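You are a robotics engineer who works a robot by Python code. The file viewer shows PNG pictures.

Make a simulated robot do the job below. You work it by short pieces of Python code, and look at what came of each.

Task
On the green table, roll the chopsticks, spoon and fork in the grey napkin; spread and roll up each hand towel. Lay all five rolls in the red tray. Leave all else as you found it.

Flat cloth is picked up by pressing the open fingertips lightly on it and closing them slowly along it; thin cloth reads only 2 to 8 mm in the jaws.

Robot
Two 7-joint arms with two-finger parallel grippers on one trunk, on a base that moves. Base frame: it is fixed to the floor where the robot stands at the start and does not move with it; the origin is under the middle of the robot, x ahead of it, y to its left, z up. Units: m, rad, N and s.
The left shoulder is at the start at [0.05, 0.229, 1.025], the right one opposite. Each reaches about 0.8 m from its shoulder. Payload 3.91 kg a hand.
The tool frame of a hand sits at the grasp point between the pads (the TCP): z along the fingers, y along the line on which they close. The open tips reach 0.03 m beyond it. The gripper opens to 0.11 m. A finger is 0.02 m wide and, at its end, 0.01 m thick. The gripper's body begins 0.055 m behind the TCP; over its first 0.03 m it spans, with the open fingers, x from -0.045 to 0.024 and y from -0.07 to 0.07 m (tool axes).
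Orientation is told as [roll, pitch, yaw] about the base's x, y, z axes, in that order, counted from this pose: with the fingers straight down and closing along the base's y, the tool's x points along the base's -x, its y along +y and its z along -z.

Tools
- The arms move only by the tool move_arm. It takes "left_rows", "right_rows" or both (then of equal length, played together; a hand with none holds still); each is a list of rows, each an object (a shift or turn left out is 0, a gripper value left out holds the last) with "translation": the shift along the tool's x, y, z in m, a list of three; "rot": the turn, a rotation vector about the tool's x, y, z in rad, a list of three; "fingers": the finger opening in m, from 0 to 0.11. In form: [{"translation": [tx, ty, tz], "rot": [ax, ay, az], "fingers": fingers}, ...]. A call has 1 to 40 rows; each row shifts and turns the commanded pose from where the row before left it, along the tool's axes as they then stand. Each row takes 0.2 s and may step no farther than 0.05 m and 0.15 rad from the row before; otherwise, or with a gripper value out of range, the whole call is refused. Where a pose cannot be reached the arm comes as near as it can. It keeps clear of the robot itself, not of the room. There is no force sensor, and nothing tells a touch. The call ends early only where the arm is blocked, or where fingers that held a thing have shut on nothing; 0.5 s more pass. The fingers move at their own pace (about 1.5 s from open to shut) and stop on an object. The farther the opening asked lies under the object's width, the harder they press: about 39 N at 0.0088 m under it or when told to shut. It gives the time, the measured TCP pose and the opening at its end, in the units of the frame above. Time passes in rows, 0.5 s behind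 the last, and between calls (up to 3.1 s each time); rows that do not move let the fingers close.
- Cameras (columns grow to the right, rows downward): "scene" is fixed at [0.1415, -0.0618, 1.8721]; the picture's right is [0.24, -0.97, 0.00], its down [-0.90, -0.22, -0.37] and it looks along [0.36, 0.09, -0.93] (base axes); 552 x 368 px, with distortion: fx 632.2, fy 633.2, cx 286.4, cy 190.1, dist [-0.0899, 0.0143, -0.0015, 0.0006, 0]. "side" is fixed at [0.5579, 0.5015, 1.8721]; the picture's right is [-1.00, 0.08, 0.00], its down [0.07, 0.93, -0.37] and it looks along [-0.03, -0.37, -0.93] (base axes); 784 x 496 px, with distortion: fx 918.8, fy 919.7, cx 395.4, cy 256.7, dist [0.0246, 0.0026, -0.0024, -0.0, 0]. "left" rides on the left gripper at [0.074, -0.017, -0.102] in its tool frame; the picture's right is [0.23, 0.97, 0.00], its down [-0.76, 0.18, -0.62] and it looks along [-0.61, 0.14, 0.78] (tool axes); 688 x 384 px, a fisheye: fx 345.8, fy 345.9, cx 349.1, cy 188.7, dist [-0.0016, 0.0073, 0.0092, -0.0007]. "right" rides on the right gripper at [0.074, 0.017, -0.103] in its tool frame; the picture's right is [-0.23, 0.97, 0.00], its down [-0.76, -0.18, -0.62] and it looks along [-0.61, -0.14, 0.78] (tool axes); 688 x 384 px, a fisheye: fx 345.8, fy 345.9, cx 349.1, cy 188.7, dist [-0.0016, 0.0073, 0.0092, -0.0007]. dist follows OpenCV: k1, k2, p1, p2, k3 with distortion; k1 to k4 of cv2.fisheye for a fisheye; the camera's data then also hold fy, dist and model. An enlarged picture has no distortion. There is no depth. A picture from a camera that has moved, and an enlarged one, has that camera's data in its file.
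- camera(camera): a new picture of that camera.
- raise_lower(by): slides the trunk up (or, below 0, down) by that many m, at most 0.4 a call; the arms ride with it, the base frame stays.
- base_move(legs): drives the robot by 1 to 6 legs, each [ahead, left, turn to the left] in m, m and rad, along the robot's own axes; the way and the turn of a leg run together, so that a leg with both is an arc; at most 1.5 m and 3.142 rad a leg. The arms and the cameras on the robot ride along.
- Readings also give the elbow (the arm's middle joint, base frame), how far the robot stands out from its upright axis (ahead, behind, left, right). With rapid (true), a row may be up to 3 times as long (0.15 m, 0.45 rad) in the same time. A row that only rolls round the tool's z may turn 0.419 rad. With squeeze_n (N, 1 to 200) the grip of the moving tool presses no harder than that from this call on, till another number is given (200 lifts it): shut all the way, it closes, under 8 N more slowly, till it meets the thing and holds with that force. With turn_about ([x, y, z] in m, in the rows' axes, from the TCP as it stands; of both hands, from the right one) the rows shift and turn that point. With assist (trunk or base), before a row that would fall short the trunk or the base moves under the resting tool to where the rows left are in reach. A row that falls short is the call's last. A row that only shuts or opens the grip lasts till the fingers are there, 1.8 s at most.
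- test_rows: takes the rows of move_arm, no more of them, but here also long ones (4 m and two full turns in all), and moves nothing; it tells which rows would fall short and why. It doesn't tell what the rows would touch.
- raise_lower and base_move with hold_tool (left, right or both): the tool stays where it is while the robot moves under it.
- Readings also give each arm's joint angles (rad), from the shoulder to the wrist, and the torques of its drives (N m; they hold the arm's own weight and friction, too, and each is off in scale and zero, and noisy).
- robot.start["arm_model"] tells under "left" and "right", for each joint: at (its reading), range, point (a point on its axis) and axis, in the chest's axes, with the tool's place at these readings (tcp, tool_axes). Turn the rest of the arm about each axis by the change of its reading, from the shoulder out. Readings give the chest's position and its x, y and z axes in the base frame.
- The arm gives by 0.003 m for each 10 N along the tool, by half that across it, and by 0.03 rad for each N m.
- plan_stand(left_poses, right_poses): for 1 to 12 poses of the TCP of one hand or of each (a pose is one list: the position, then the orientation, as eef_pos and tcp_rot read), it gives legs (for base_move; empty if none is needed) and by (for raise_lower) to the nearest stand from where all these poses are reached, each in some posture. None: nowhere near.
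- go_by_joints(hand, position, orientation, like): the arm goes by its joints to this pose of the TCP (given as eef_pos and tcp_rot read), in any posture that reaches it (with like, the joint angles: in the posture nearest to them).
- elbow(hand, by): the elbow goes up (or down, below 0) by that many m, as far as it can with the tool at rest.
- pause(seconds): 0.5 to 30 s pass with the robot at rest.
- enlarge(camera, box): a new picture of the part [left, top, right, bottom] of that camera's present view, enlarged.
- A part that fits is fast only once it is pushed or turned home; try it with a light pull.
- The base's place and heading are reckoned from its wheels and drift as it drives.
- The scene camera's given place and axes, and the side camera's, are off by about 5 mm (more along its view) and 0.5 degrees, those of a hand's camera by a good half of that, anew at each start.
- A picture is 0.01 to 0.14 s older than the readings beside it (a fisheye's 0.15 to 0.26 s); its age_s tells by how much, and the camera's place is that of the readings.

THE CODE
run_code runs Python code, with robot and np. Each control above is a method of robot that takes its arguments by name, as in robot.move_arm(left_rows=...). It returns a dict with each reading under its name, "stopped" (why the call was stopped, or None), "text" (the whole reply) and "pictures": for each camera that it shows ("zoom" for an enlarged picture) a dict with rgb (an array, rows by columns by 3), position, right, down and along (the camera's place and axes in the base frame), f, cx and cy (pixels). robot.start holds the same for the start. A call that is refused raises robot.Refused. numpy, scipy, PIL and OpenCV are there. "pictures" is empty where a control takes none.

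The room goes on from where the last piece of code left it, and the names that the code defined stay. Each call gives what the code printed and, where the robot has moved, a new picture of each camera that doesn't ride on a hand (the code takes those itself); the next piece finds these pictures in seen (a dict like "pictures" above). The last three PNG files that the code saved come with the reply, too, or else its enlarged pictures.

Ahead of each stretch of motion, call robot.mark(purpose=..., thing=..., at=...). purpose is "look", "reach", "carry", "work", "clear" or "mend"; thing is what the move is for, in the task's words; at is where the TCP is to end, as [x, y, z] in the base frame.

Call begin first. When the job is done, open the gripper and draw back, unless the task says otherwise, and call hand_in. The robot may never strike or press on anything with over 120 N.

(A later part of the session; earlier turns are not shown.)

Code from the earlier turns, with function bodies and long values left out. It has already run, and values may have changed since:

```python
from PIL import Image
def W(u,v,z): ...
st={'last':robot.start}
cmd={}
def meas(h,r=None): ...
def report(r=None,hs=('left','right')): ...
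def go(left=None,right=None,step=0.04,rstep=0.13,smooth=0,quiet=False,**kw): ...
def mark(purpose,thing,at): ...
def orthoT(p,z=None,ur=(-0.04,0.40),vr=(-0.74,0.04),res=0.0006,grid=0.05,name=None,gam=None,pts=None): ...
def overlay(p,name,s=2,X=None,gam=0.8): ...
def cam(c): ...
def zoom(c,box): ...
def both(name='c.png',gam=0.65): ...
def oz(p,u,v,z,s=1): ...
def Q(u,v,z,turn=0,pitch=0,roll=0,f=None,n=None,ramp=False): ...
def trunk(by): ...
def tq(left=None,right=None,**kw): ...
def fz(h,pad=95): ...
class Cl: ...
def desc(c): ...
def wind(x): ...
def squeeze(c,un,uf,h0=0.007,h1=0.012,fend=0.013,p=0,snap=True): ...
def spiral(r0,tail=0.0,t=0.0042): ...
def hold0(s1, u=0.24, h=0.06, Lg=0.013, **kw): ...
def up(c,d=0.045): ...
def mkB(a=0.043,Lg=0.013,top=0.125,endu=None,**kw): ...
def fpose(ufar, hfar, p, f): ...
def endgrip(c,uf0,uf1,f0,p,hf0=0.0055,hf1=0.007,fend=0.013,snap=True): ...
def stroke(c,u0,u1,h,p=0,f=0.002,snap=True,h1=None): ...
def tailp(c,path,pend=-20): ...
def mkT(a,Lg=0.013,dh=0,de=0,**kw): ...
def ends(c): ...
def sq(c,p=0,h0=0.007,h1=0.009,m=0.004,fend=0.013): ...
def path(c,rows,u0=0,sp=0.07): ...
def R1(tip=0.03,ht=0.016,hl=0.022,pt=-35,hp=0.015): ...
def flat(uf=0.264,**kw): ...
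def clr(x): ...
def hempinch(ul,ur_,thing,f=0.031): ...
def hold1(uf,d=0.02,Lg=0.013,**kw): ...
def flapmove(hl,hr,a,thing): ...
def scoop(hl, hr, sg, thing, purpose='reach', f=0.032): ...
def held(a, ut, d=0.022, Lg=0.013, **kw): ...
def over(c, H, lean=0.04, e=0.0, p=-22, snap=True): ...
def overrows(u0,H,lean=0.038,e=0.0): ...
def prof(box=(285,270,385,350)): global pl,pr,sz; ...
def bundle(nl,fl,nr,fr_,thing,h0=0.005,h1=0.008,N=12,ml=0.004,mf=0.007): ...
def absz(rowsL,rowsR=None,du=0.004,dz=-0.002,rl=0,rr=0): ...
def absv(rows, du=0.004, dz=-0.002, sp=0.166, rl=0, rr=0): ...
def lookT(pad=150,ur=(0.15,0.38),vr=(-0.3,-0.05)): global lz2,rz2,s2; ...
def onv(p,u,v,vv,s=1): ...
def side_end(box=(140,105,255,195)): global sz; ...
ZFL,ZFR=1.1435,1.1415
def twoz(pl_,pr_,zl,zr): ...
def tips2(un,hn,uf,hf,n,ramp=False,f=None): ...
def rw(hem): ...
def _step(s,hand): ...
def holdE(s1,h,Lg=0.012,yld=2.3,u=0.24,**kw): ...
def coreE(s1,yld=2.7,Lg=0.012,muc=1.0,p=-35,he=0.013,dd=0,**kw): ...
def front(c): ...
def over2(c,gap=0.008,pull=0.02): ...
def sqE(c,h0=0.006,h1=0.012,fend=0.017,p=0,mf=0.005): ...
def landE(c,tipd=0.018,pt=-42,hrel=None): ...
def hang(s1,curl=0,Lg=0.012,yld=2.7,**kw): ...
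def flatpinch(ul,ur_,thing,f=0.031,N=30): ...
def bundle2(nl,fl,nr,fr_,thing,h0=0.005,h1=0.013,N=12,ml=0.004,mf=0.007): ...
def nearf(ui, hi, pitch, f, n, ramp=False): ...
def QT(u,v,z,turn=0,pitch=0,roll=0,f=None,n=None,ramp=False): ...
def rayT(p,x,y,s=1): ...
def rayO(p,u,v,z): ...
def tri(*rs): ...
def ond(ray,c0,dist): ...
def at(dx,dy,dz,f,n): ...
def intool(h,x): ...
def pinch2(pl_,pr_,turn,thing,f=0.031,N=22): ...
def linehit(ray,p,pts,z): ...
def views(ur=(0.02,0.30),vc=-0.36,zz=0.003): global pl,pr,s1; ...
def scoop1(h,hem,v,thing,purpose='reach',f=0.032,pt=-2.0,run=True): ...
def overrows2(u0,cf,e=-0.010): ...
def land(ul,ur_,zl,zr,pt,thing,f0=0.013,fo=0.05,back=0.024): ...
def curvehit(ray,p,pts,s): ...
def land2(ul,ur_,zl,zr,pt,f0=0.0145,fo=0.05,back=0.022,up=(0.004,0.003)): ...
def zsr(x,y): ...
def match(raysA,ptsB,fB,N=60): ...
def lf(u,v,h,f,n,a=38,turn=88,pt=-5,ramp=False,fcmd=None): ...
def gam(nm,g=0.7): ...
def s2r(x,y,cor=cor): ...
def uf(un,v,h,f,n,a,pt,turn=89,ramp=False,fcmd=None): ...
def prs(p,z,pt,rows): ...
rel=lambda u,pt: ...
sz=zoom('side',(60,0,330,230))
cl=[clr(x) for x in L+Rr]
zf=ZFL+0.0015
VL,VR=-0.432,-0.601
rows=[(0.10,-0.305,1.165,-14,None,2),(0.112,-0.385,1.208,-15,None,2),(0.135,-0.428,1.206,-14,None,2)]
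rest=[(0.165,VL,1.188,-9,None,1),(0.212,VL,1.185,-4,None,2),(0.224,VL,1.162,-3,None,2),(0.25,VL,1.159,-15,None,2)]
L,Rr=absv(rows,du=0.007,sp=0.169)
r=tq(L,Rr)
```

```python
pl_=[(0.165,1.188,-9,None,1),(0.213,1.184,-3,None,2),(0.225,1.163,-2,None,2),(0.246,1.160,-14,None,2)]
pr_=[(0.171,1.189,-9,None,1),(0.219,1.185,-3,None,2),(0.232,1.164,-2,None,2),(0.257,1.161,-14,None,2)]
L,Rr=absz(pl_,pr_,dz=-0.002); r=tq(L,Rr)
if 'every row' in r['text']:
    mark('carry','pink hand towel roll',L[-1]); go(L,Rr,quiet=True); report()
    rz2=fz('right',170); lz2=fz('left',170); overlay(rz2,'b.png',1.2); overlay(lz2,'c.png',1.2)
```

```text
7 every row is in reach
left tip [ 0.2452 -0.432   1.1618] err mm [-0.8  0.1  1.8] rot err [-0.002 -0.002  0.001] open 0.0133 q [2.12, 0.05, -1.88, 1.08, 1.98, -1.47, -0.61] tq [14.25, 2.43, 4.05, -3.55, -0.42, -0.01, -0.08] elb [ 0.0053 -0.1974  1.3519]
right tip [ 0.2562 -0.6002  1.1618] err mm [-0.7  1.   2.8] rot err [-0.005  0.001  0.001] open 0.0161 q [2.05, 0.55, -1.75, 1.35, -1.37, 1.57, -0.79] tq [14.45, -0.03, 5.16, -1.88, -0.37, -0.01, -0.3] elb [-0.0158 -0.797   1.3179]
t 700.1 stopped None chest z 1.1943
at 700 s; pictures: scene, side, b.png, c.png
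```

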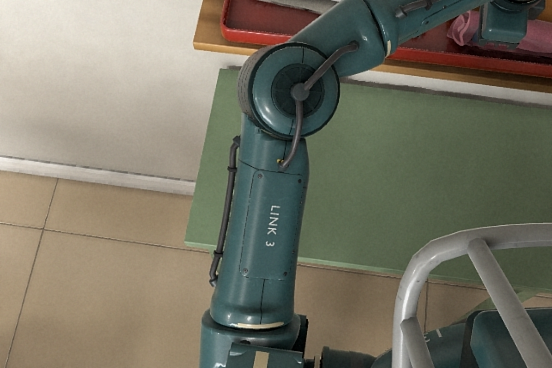

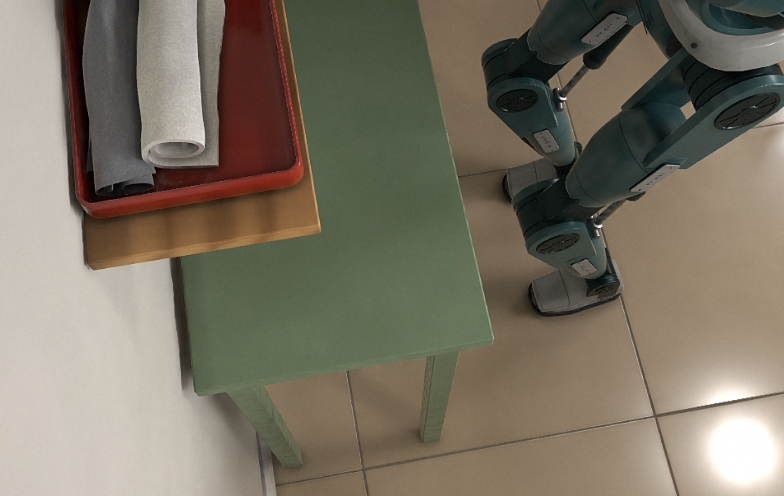

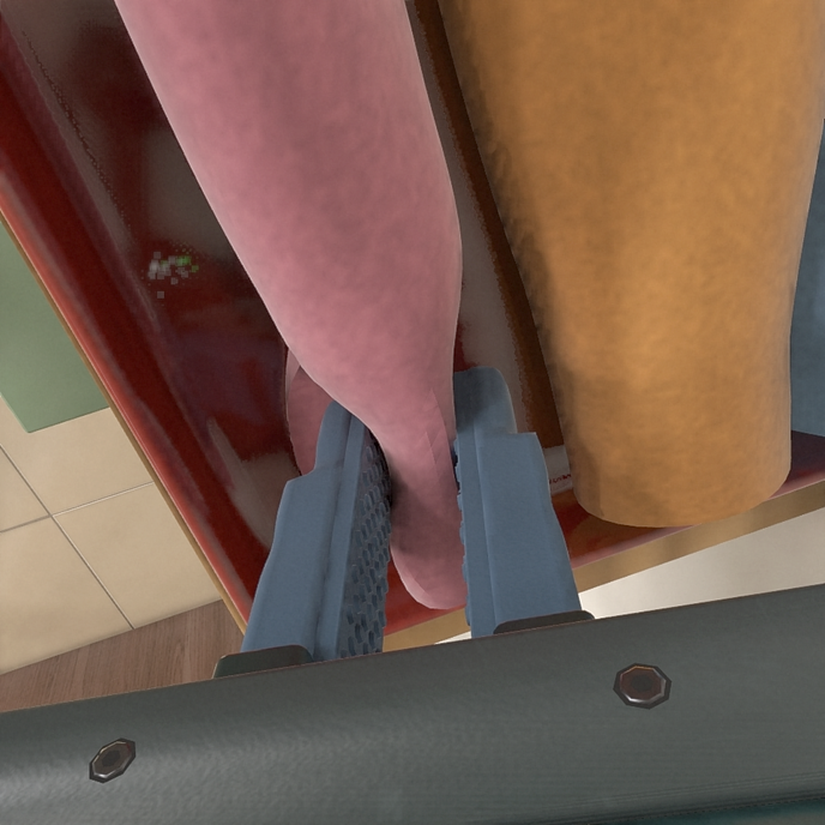

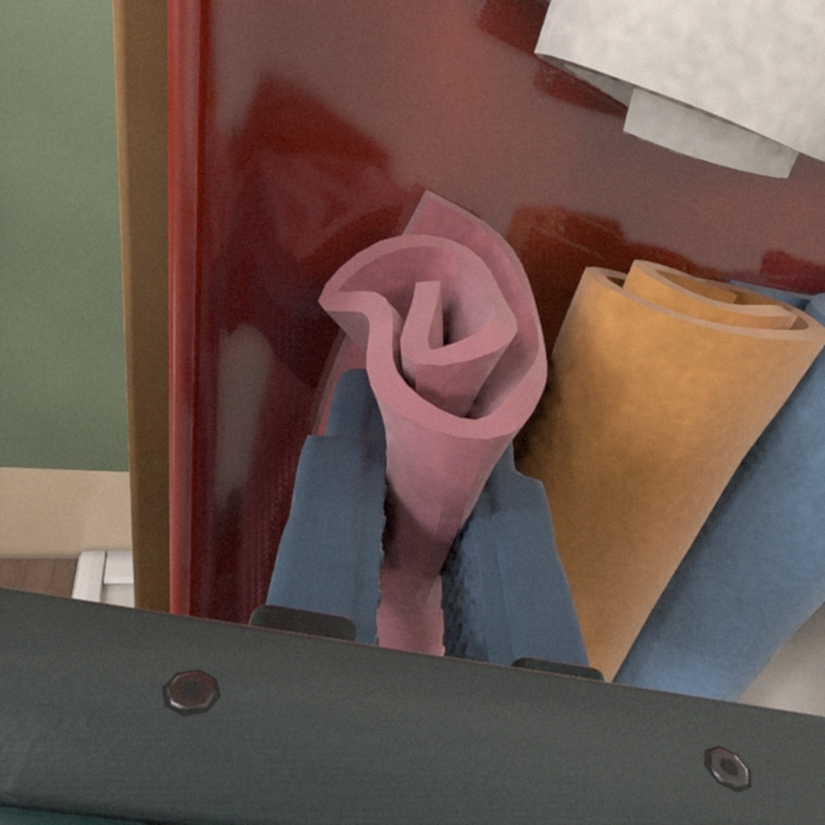

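```python
def relr(u0,z0,du):
    return [(u0,z0+0.003,-15,0.018,1),(0.2445+du,1.166,-17,0.027,1),(0.2405+du,1.169,-19,0.037,1),(0.2378+du,1.172,-20,0.044,2),(0.232+du,1.19,-20,0.05,2),(0.215+du,1.228,-20,0.05,2)]
L,Rr=absz(relr(0.246,1.160,0.0),relr(0.258,1.160,0.013),dz=-0.001); r=tq(L,Rr)
if 'every row' in r['text']:
    mark('clear','pink hand towel roll',L[-1]); go(L,Rr,quiet=True,squeeze_n=200); report()
    pl,pr=both('b.png',0.8); lz2=zoom('left',(260,0,560,260)); overlay(lz2,'c.png',1.2); rz2=zoom('right',(270,0,560,260)); overlay(rz2,'a.png',1.2)
```

```text
9 every row is in reach
left tip [ 0.2152 -0.4318  1.2286] err mm [0.2 0.1 0.6] rot err [0.002 0.002 0.001] open 0.05 q [2.27, 0.1, -1.84, 1.2, 1.98, -1.5, -0.53] tq [13.68, 2.9, 4.8, -4.07, -0.34, 0.03, -0.06] elb [-0.0222 -0.1827  1.392 ]
right tip [ 0.2275 -0.6     1.2286] err mm [-0.5  1.2  1.6] rot err [-0.007  0.001  0.001] open 0.05 q [2.17, 0.61, -1.69, 1.46, -1.37, 1.63, -0.72] tq [12.47, -1.19, 5.38, -2.11, -0.33, -0.17, -0.35] elb [-0.0402 -0.8118  1.3451]
t 702.4 stopped None chest z 1.1957
at 702 s; pictures: scene, side, b.png, c.png, a.png
```

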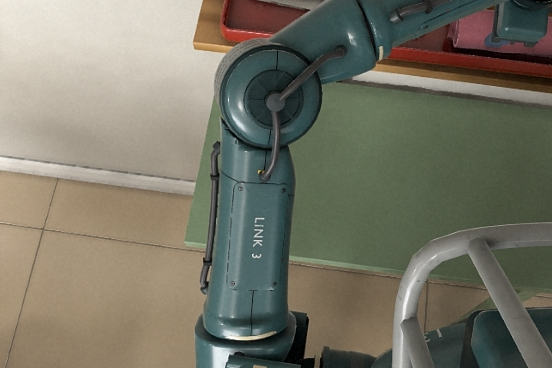

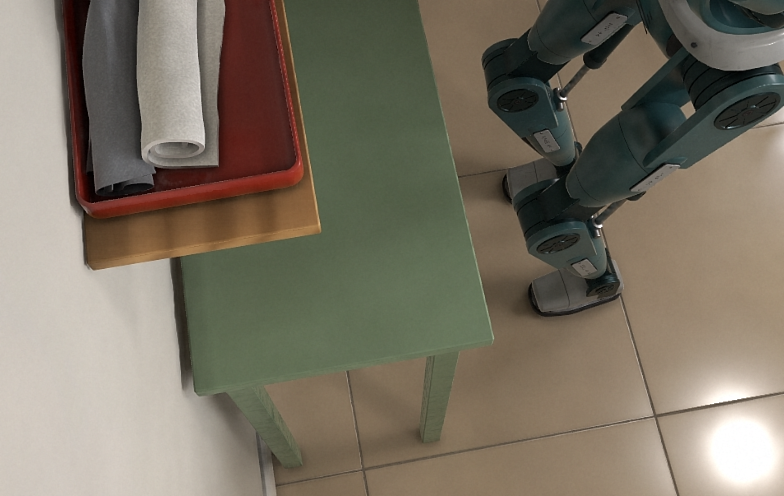

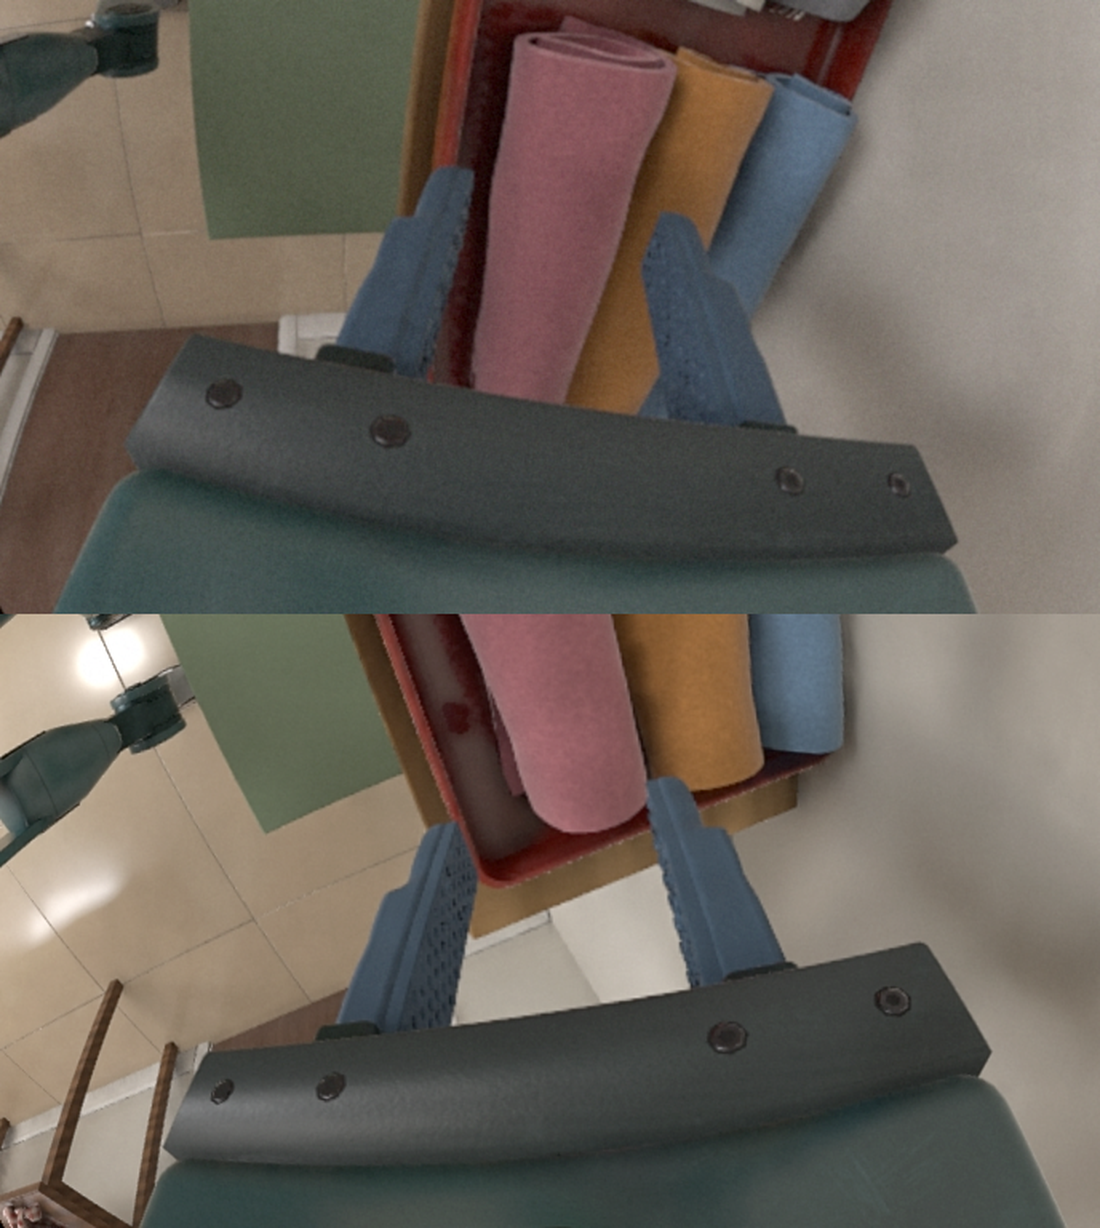

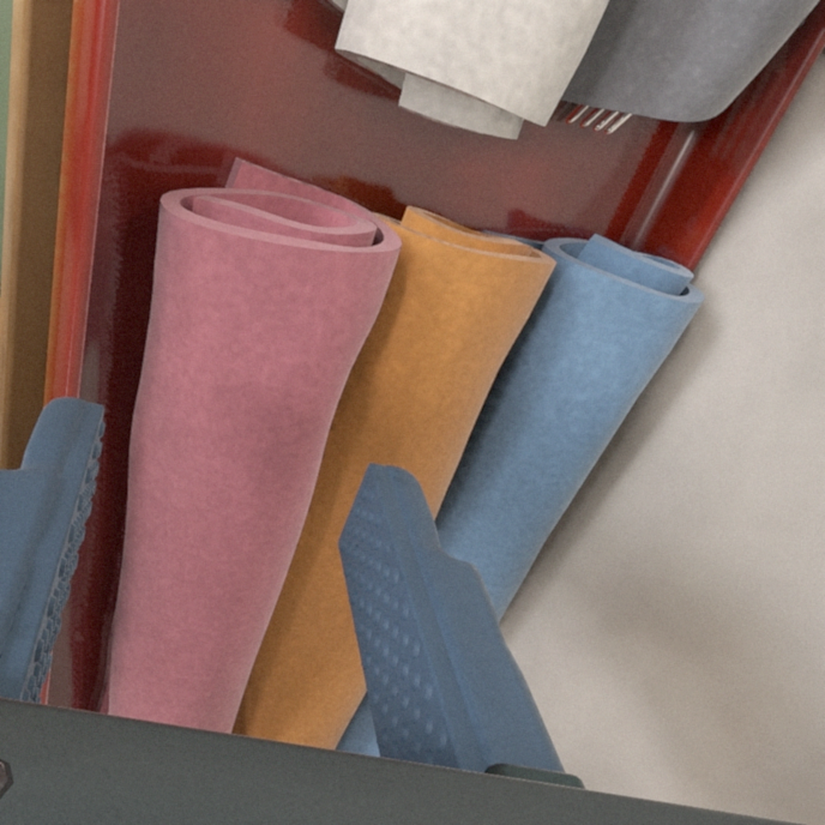

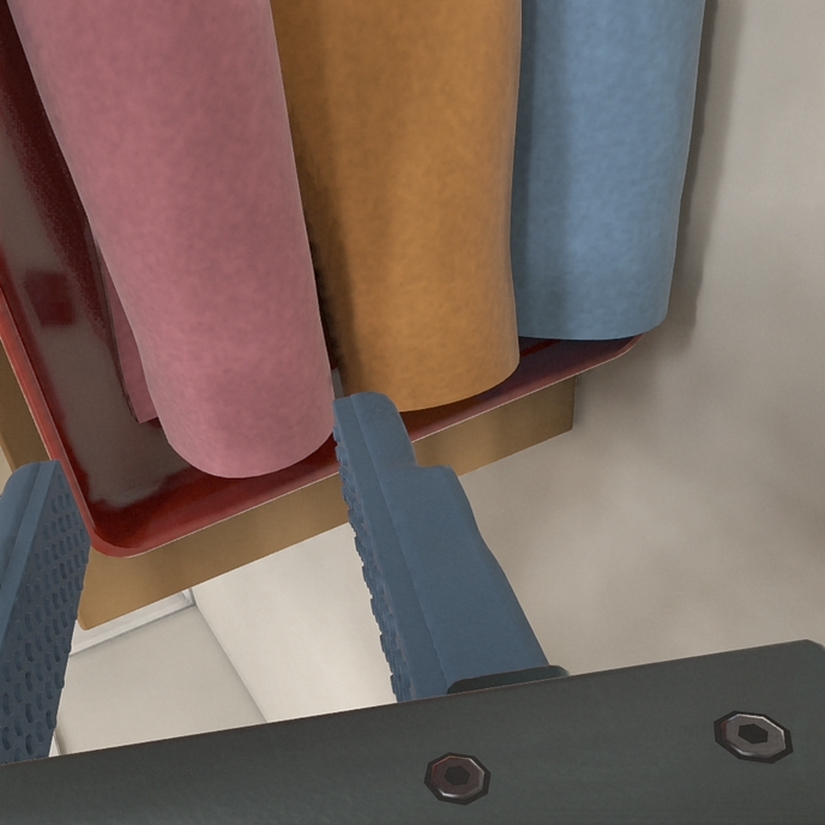

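```python
L=[QT(0.213,-0.39,1.232,25,-16,0,0.07,3),QT(0.222,-0.285,1.212,83,-8,0,0.09,7)]
Rr=[QT(0.175,-0.605,1.24,0,-20,0,0.06,3),QT(0.09,-0.62,1.245,0,-20,0,0.06,7)]
r=tq(L,Rr)
if 'every row' in r['text']:
    mark('reach','white hand towel roll',L[-1]); go(L,Rr,quiet=True); report()
    pl,pr=both('b.png',0.8)
    a=orthoT(pl,ZFL+0.003,(0.18,0.38),(-0.45,-0.12),0.0003,0.02,name='c.png',gam=0.9)
    sz=zoom('side',(60,0,330,230)); overlay(sz,'a.png',1.2)
```

```text
10 every row is in reach
left tip [ 0.2224 -0.2849  1.2135] err mm [0.4 0.1 1.5] rot err [-0.     0.003  0.004] open 0.0901 q [2.33, 0.36, -2.06, 1.24, 2.19, -1.56, 0.6] tq [14.18, -0.92, 4.53, -3.75, -0.14, 0.07, -0.03] elb [-0.0405 -0.0996  1.391 ]
right tip [ 0.0901 -0.6189  1.2466] err mm [0.  1.2 1.6] rot err [-0.007 -0.003  0.001] open 0.06 q [2.35, 0.86, -1.6, 1.94, -1.21, 1.75, -0.46] tq [8.13, -2.53, 4.3, -2.81, -0.47, -0.26, -0.17] elb [-0.1043 -0.8731  1.347 ]
t 704.9 stopped None chest z 1.1952
at 705 s; pictures: scene, side, b.png, c.png, a.png
```

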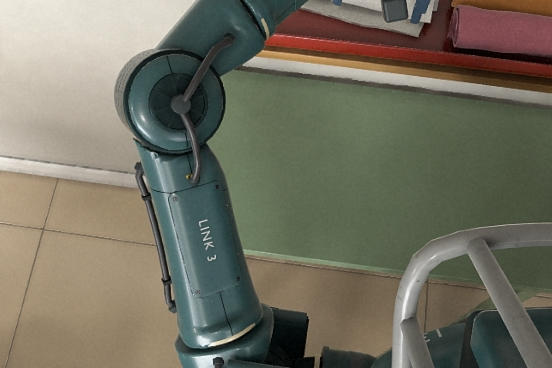

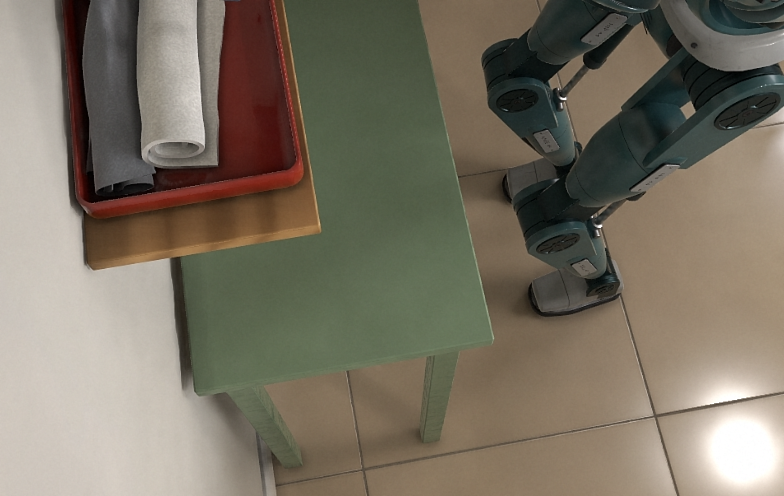

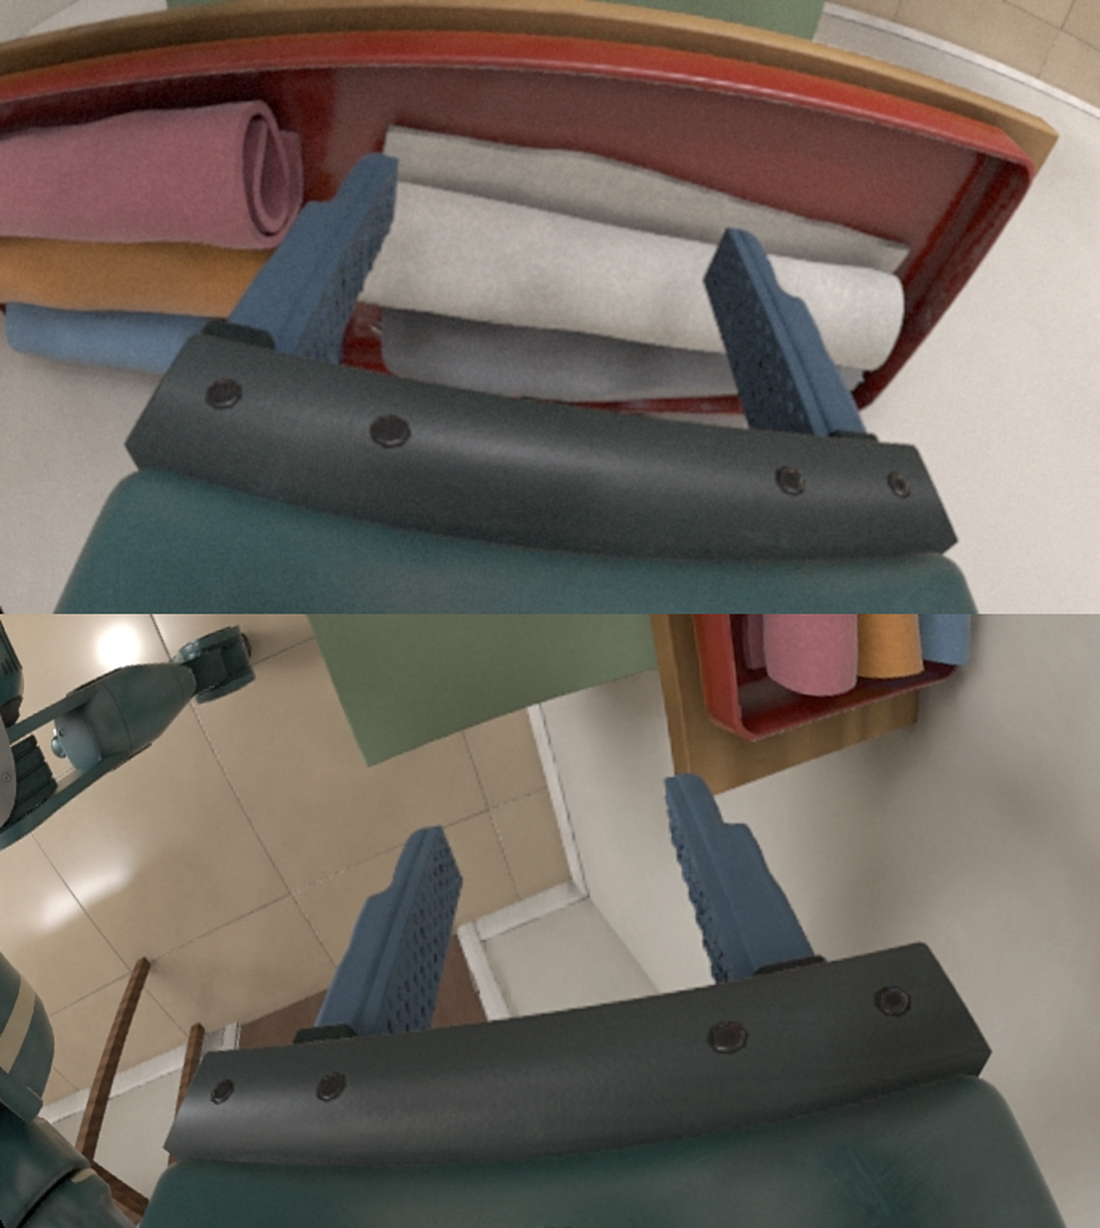

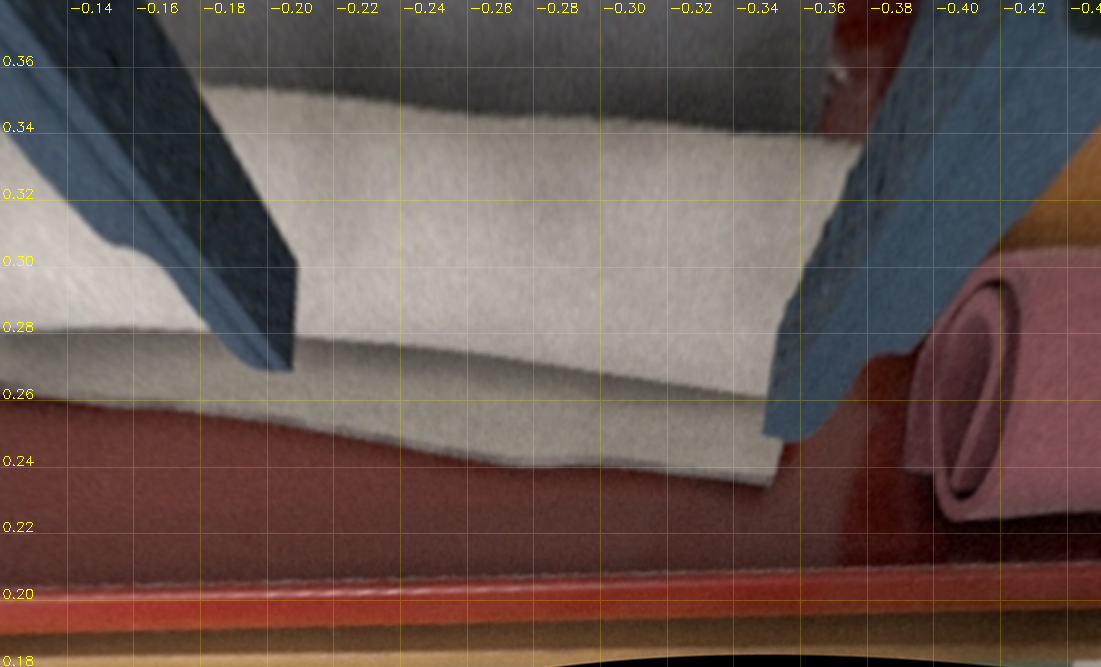

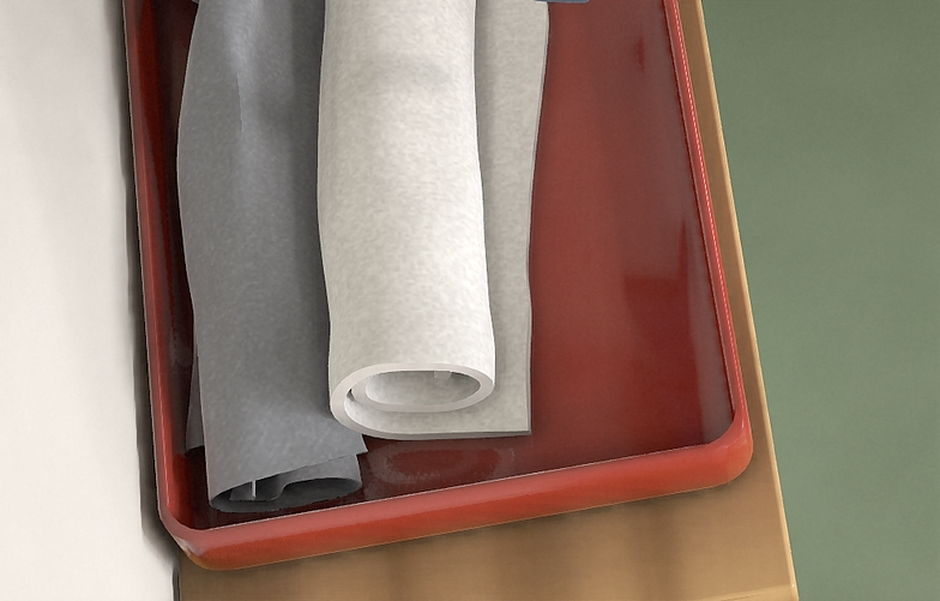

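```python
L=[QT(0.228,-0.281,1.165,83,-2,0,0.08,2),QT(0.229,-0.280,1.1432,83,0,0,0.08,3)]
L2=[QT(0.2525,-0.283,1.1432,83,0,0,0.08,4)]
r=tq(L+L2,None)
if 'every row' in r['text']:
    mark('reach','white hand towel roll',L[-1]); go(L,None,quiet=True); report(hs=('left',))
    sz0=zoom('side',(100,0,310,200)); overlay(sz0,'b.png',1.2)
    e=meas('left',st['last'])[0][2]-cmd['left'][0][2]
    if e<0.0025:
        mark('work','white hand towel roll',L2[-1]); go(L2,None,quiet=True); report(hs=('left',))
        sz=zoom('side',(100,0,310,200)); overlay(sz,'a.png',1.2)
    pl=cam('left'); Image.fromarray(pl['rgb']).resize((1100,614),Image.LANCZOS).save('c.png')
```

```text
9 every row is in reach
left tip [ 0.229  -0.2803  1.147 ] err mm [-0.  -0.2  3.8] rot err [-0.004 -0.002  0.002] open 0.08 q [2.19, 0.35, -2.09, 1.19, 2.2, -1.56, 0.56] tq [12.22, -0.49, 3.7, -1.95, 0.06, -0.46, -0.08] elb [-0.0149 -0.1029  1.3578]
t 706.3 stopped None chest z 1.1945
at 706 s; pictures: scene, side, b.png, c.png
```

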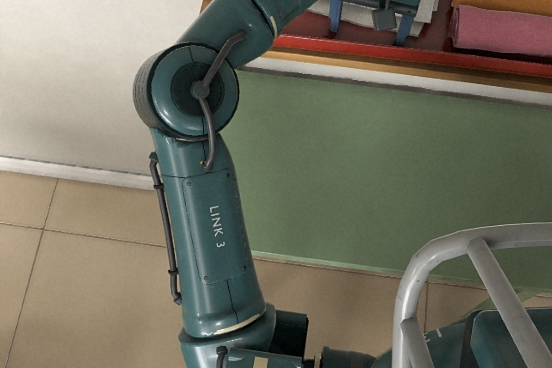

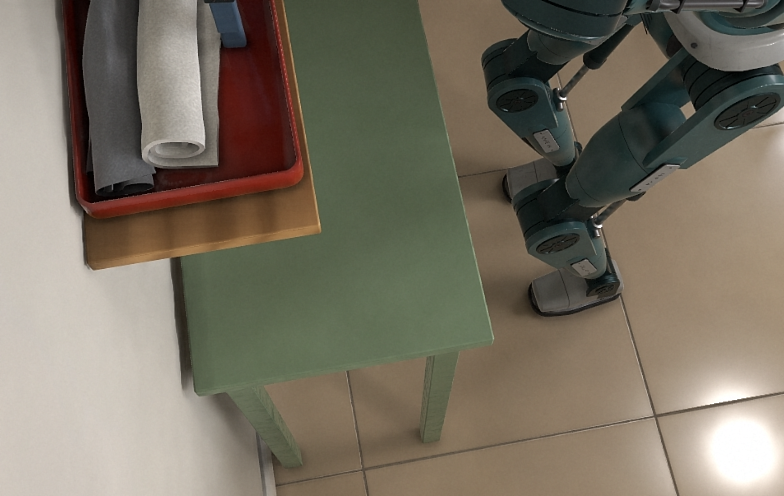

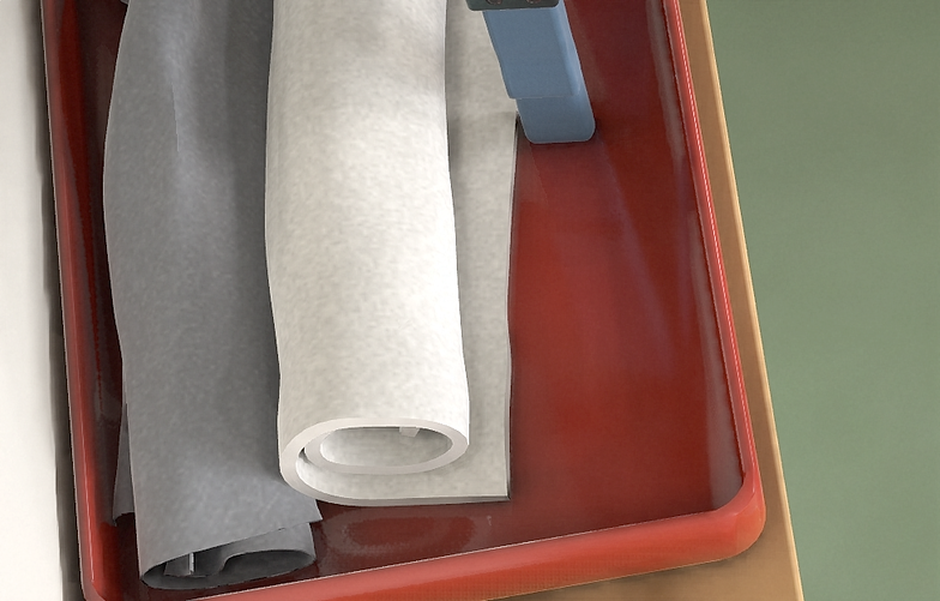

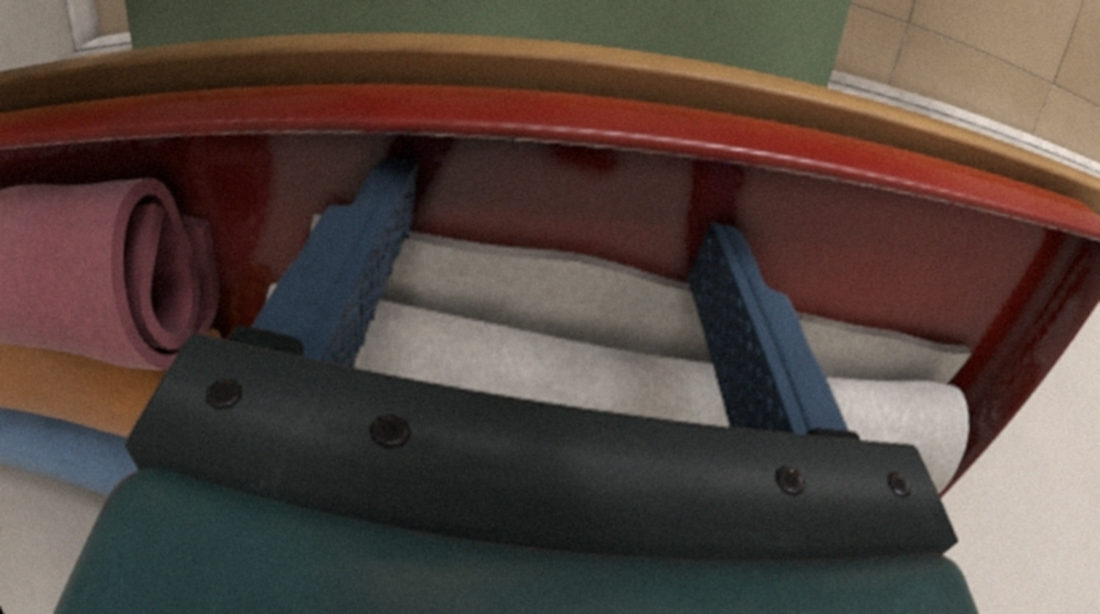

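```python
L2=[QT(0.2295,-0.280,1.1461,83,0,0,0.08,1),QT(0.2525,-0.283,1.1461,83,0,0,0.08,4)]
mark('work','white hand towel roll',L2[-1]); go(L2,None,quiet=True); report(hs=('left',))
sz=zoom('side',(60,0,310,210)); overlay(sz,'a.png',1.2)
pl=cam('left'); Image.fromarray(pl['rgb']).resize((1100,614),Image.LANCZOS).save('c.png')
s1=zoom('scene',(290,0,470,70)); overlay(s1,'b.png',1.7)
```

```text
left tip [ 0.2528 -0.2829  1.147 ] err mm [0.4 0.2 0.9] rot err [-0.004  0.003  0.003] open 0.08 q [2.13, 0.28, -2.07, 1.03, 2.2, -1.6, 0.49] tq [16.08, -0.29, 4.55, -3.29, -0.12, 0.06, -0.03] elb [-0.0015 -0.1233  1.3472]
t 707.6 stopped None chest z 1.1943
at 708 s; pictures: scene, side, a.png, c.png, b.png
```

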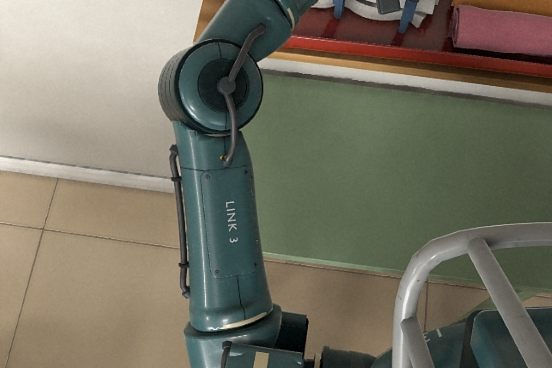

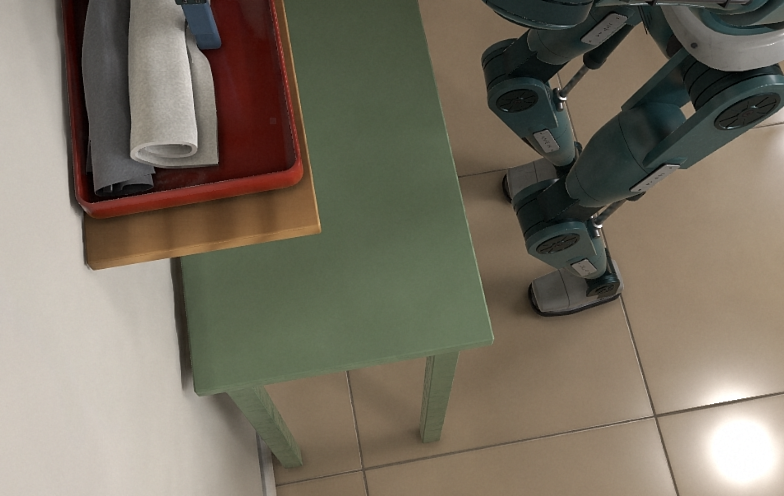

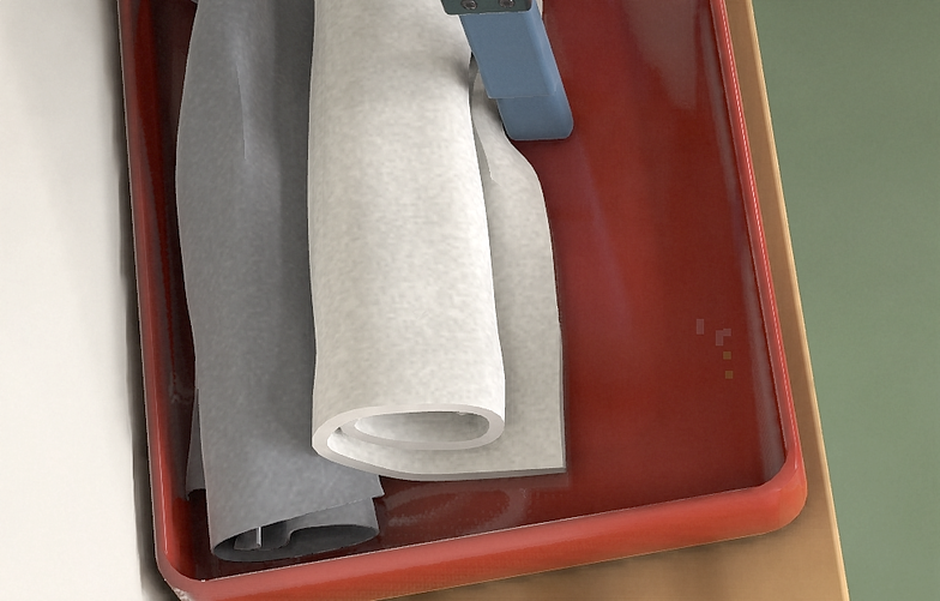

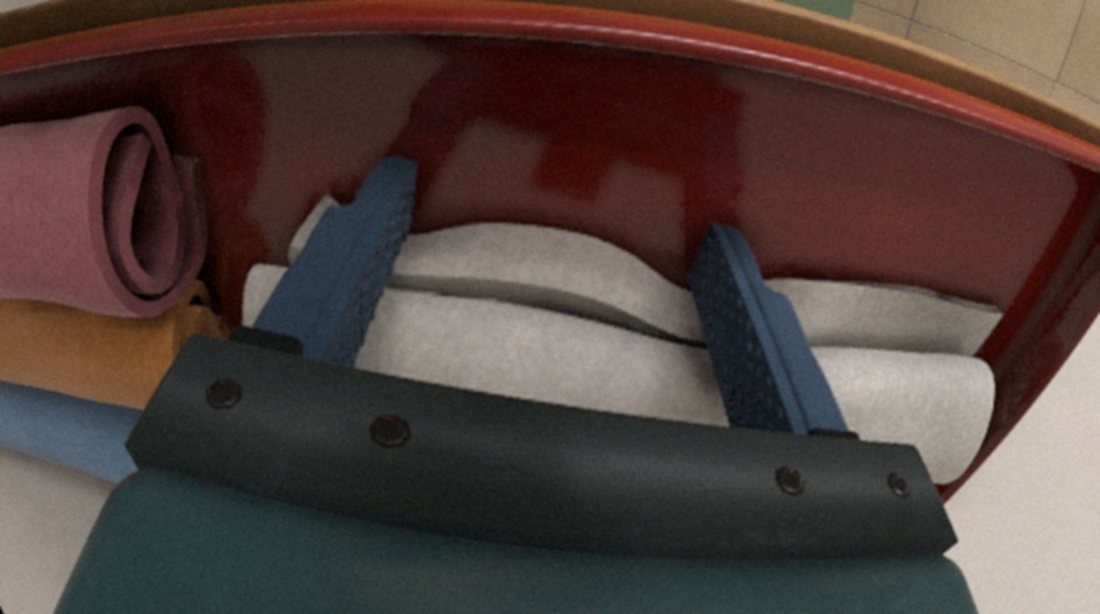

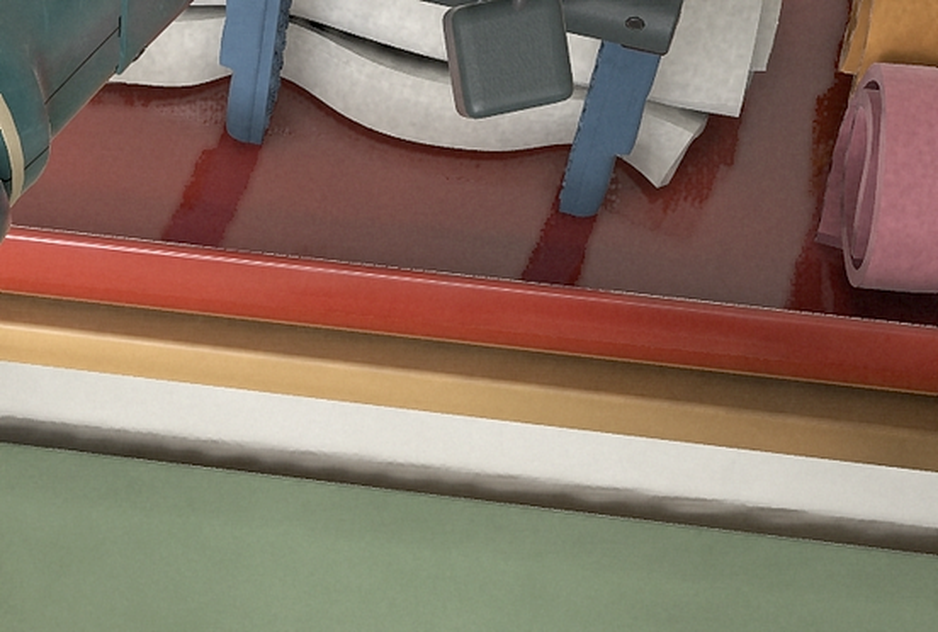

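```python
L2=[QT(0.232,-0.281,1.149,83,0,0,0.08,3),QT(0.232,-0.265,1.185,84,-4,0,0.09,2),QT(0.25,-0.245,1.212,85,-8,0,0.10,2)]
r=tq(L2,None)
if 'every row' in r['text']:
    mark('mend','white hand towel roll',L2[-1]); go(L2,None,quiet=True); report(hs=('left',))
    sz=zoom('side',(60,0,310,210)); overlay(sz,'a.png',1.2)
    pl=cam('left'); Image.fromarray(pl['rgb']).resize((1100,614),Image.LANCZOS).save('b.png')
    a=orthoT(pl,ZFL+0.006,(0.18,0.38),(-0.42,-0.08),0.0003,0.02,name='c.png',gam=0.9)
```

```text
7 every row is in reach
left tip [ 0.2501 -0.2446  1.2134] err mm [0.2 0.5 1.4] rot err [-0.003  0.003 -0.004] open 0.0999 q [2.27, 0.39, -2.06, 1.11, 2.14, -1.6, 0.5] tq [14.57, -1.4, 4.6, -3.21, -0.14, 0.14, 0.03] elb [-0.0327 -0.0912  1.3771]
t 709.6 stopped None chest z 1.1948
at 710 s; pictures: scene, side, a.png, b.png, c.png
```

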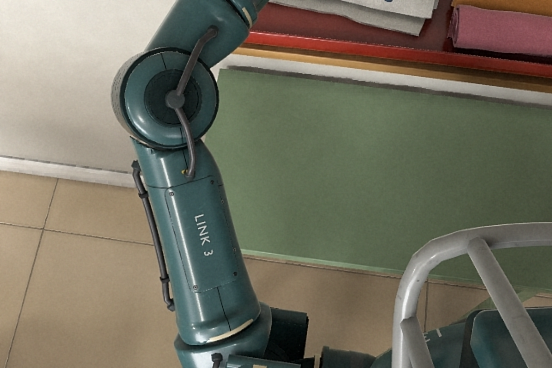

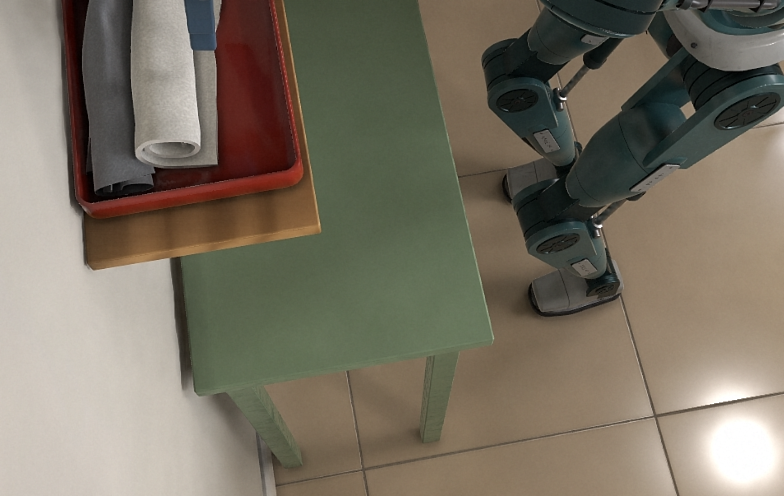

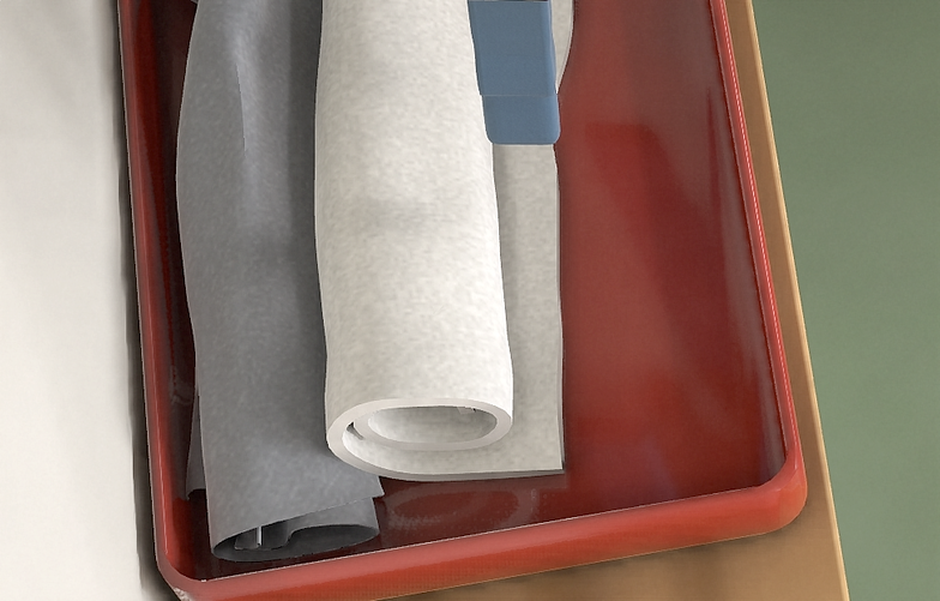

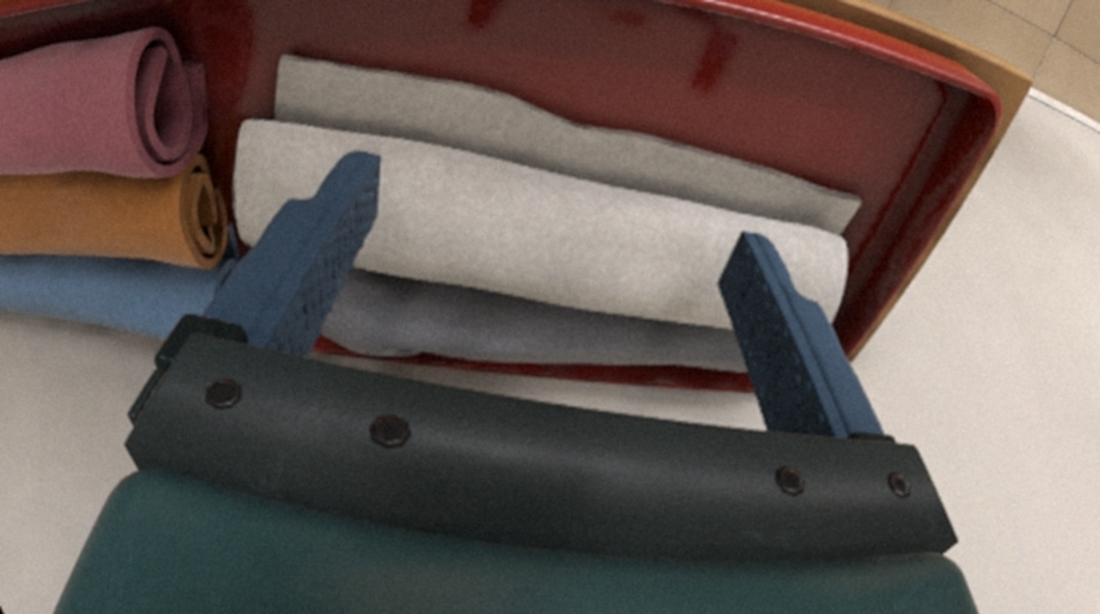

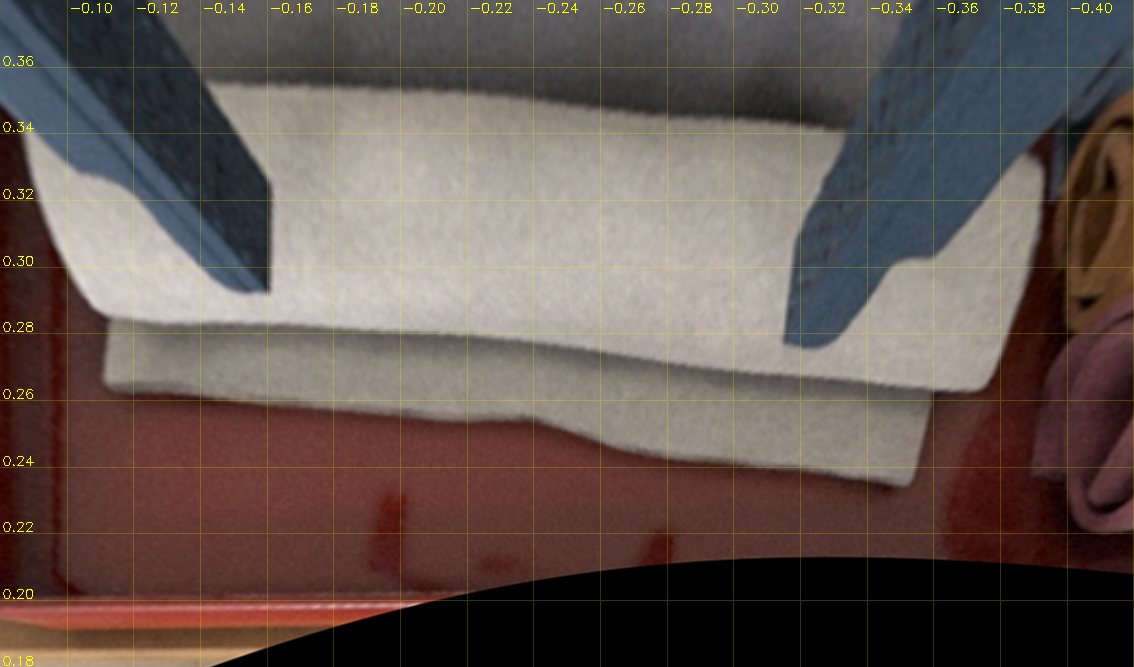

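```python
print('end top/bottom',onv(sz,420,400,-0.108,1.2),onv(sz,420,477,-0.108,1.2),onv(sz,328,435,-0.108,1.2),onv(sz,512,425,-0.108,1.2))
L=[QT(0.292,-0.25,1.203,84,-8,0,0.10,2),QT(0.3085,-0.251,1.188,84,-7,0,0.10,1),QT(0.3075,-0.251,1.1745,84,-6,0,0.10,2)]
L2=[QT(0.285,-0.249,1.1755,84,-6,0,0.10,3),QT(0.262,-0.247,1.1735,84,-6,0,0.10,3)]
r=tq(L+L2,None)
if 'every row' in r['text']:
    mark('mend','white hand towel roll',L[-1]); go(L,None,quiet=True); report(hs=('left',))
    sz=zoom('side',(60,0,310,210)); overlay(sz,'a.png',1.2)
    pl=cam('left'); Image.fromarray(pl['rgb']).resize((1100,614),Image.LANCZOS).save('b.png')
```

```text
end top/bottom [0.2937, 1.2007] [0.3036, 1.1571] [0.3222, 1.1893] [0.2723, 1.1792]
11 every row is in reach
left tip [ 0.3078 -0.2509  1.1753] err mm [0.2 0.2 0.8] rot err [-0.002 -0.002 -0.002] open 0.0999 q [2.09, 0.21, -2.07, 0.72, 2.14, -1.62, 0.31] tq [16.81, -0.21, 3.68, -3.11, -0.11, 0.07, 0.0] elb [ 0.0082 -0.1444  1.3379]
t 710.9 stopped None chest z 1.1941
at 711 s; pictures: scene, side, a.png, b.png
```

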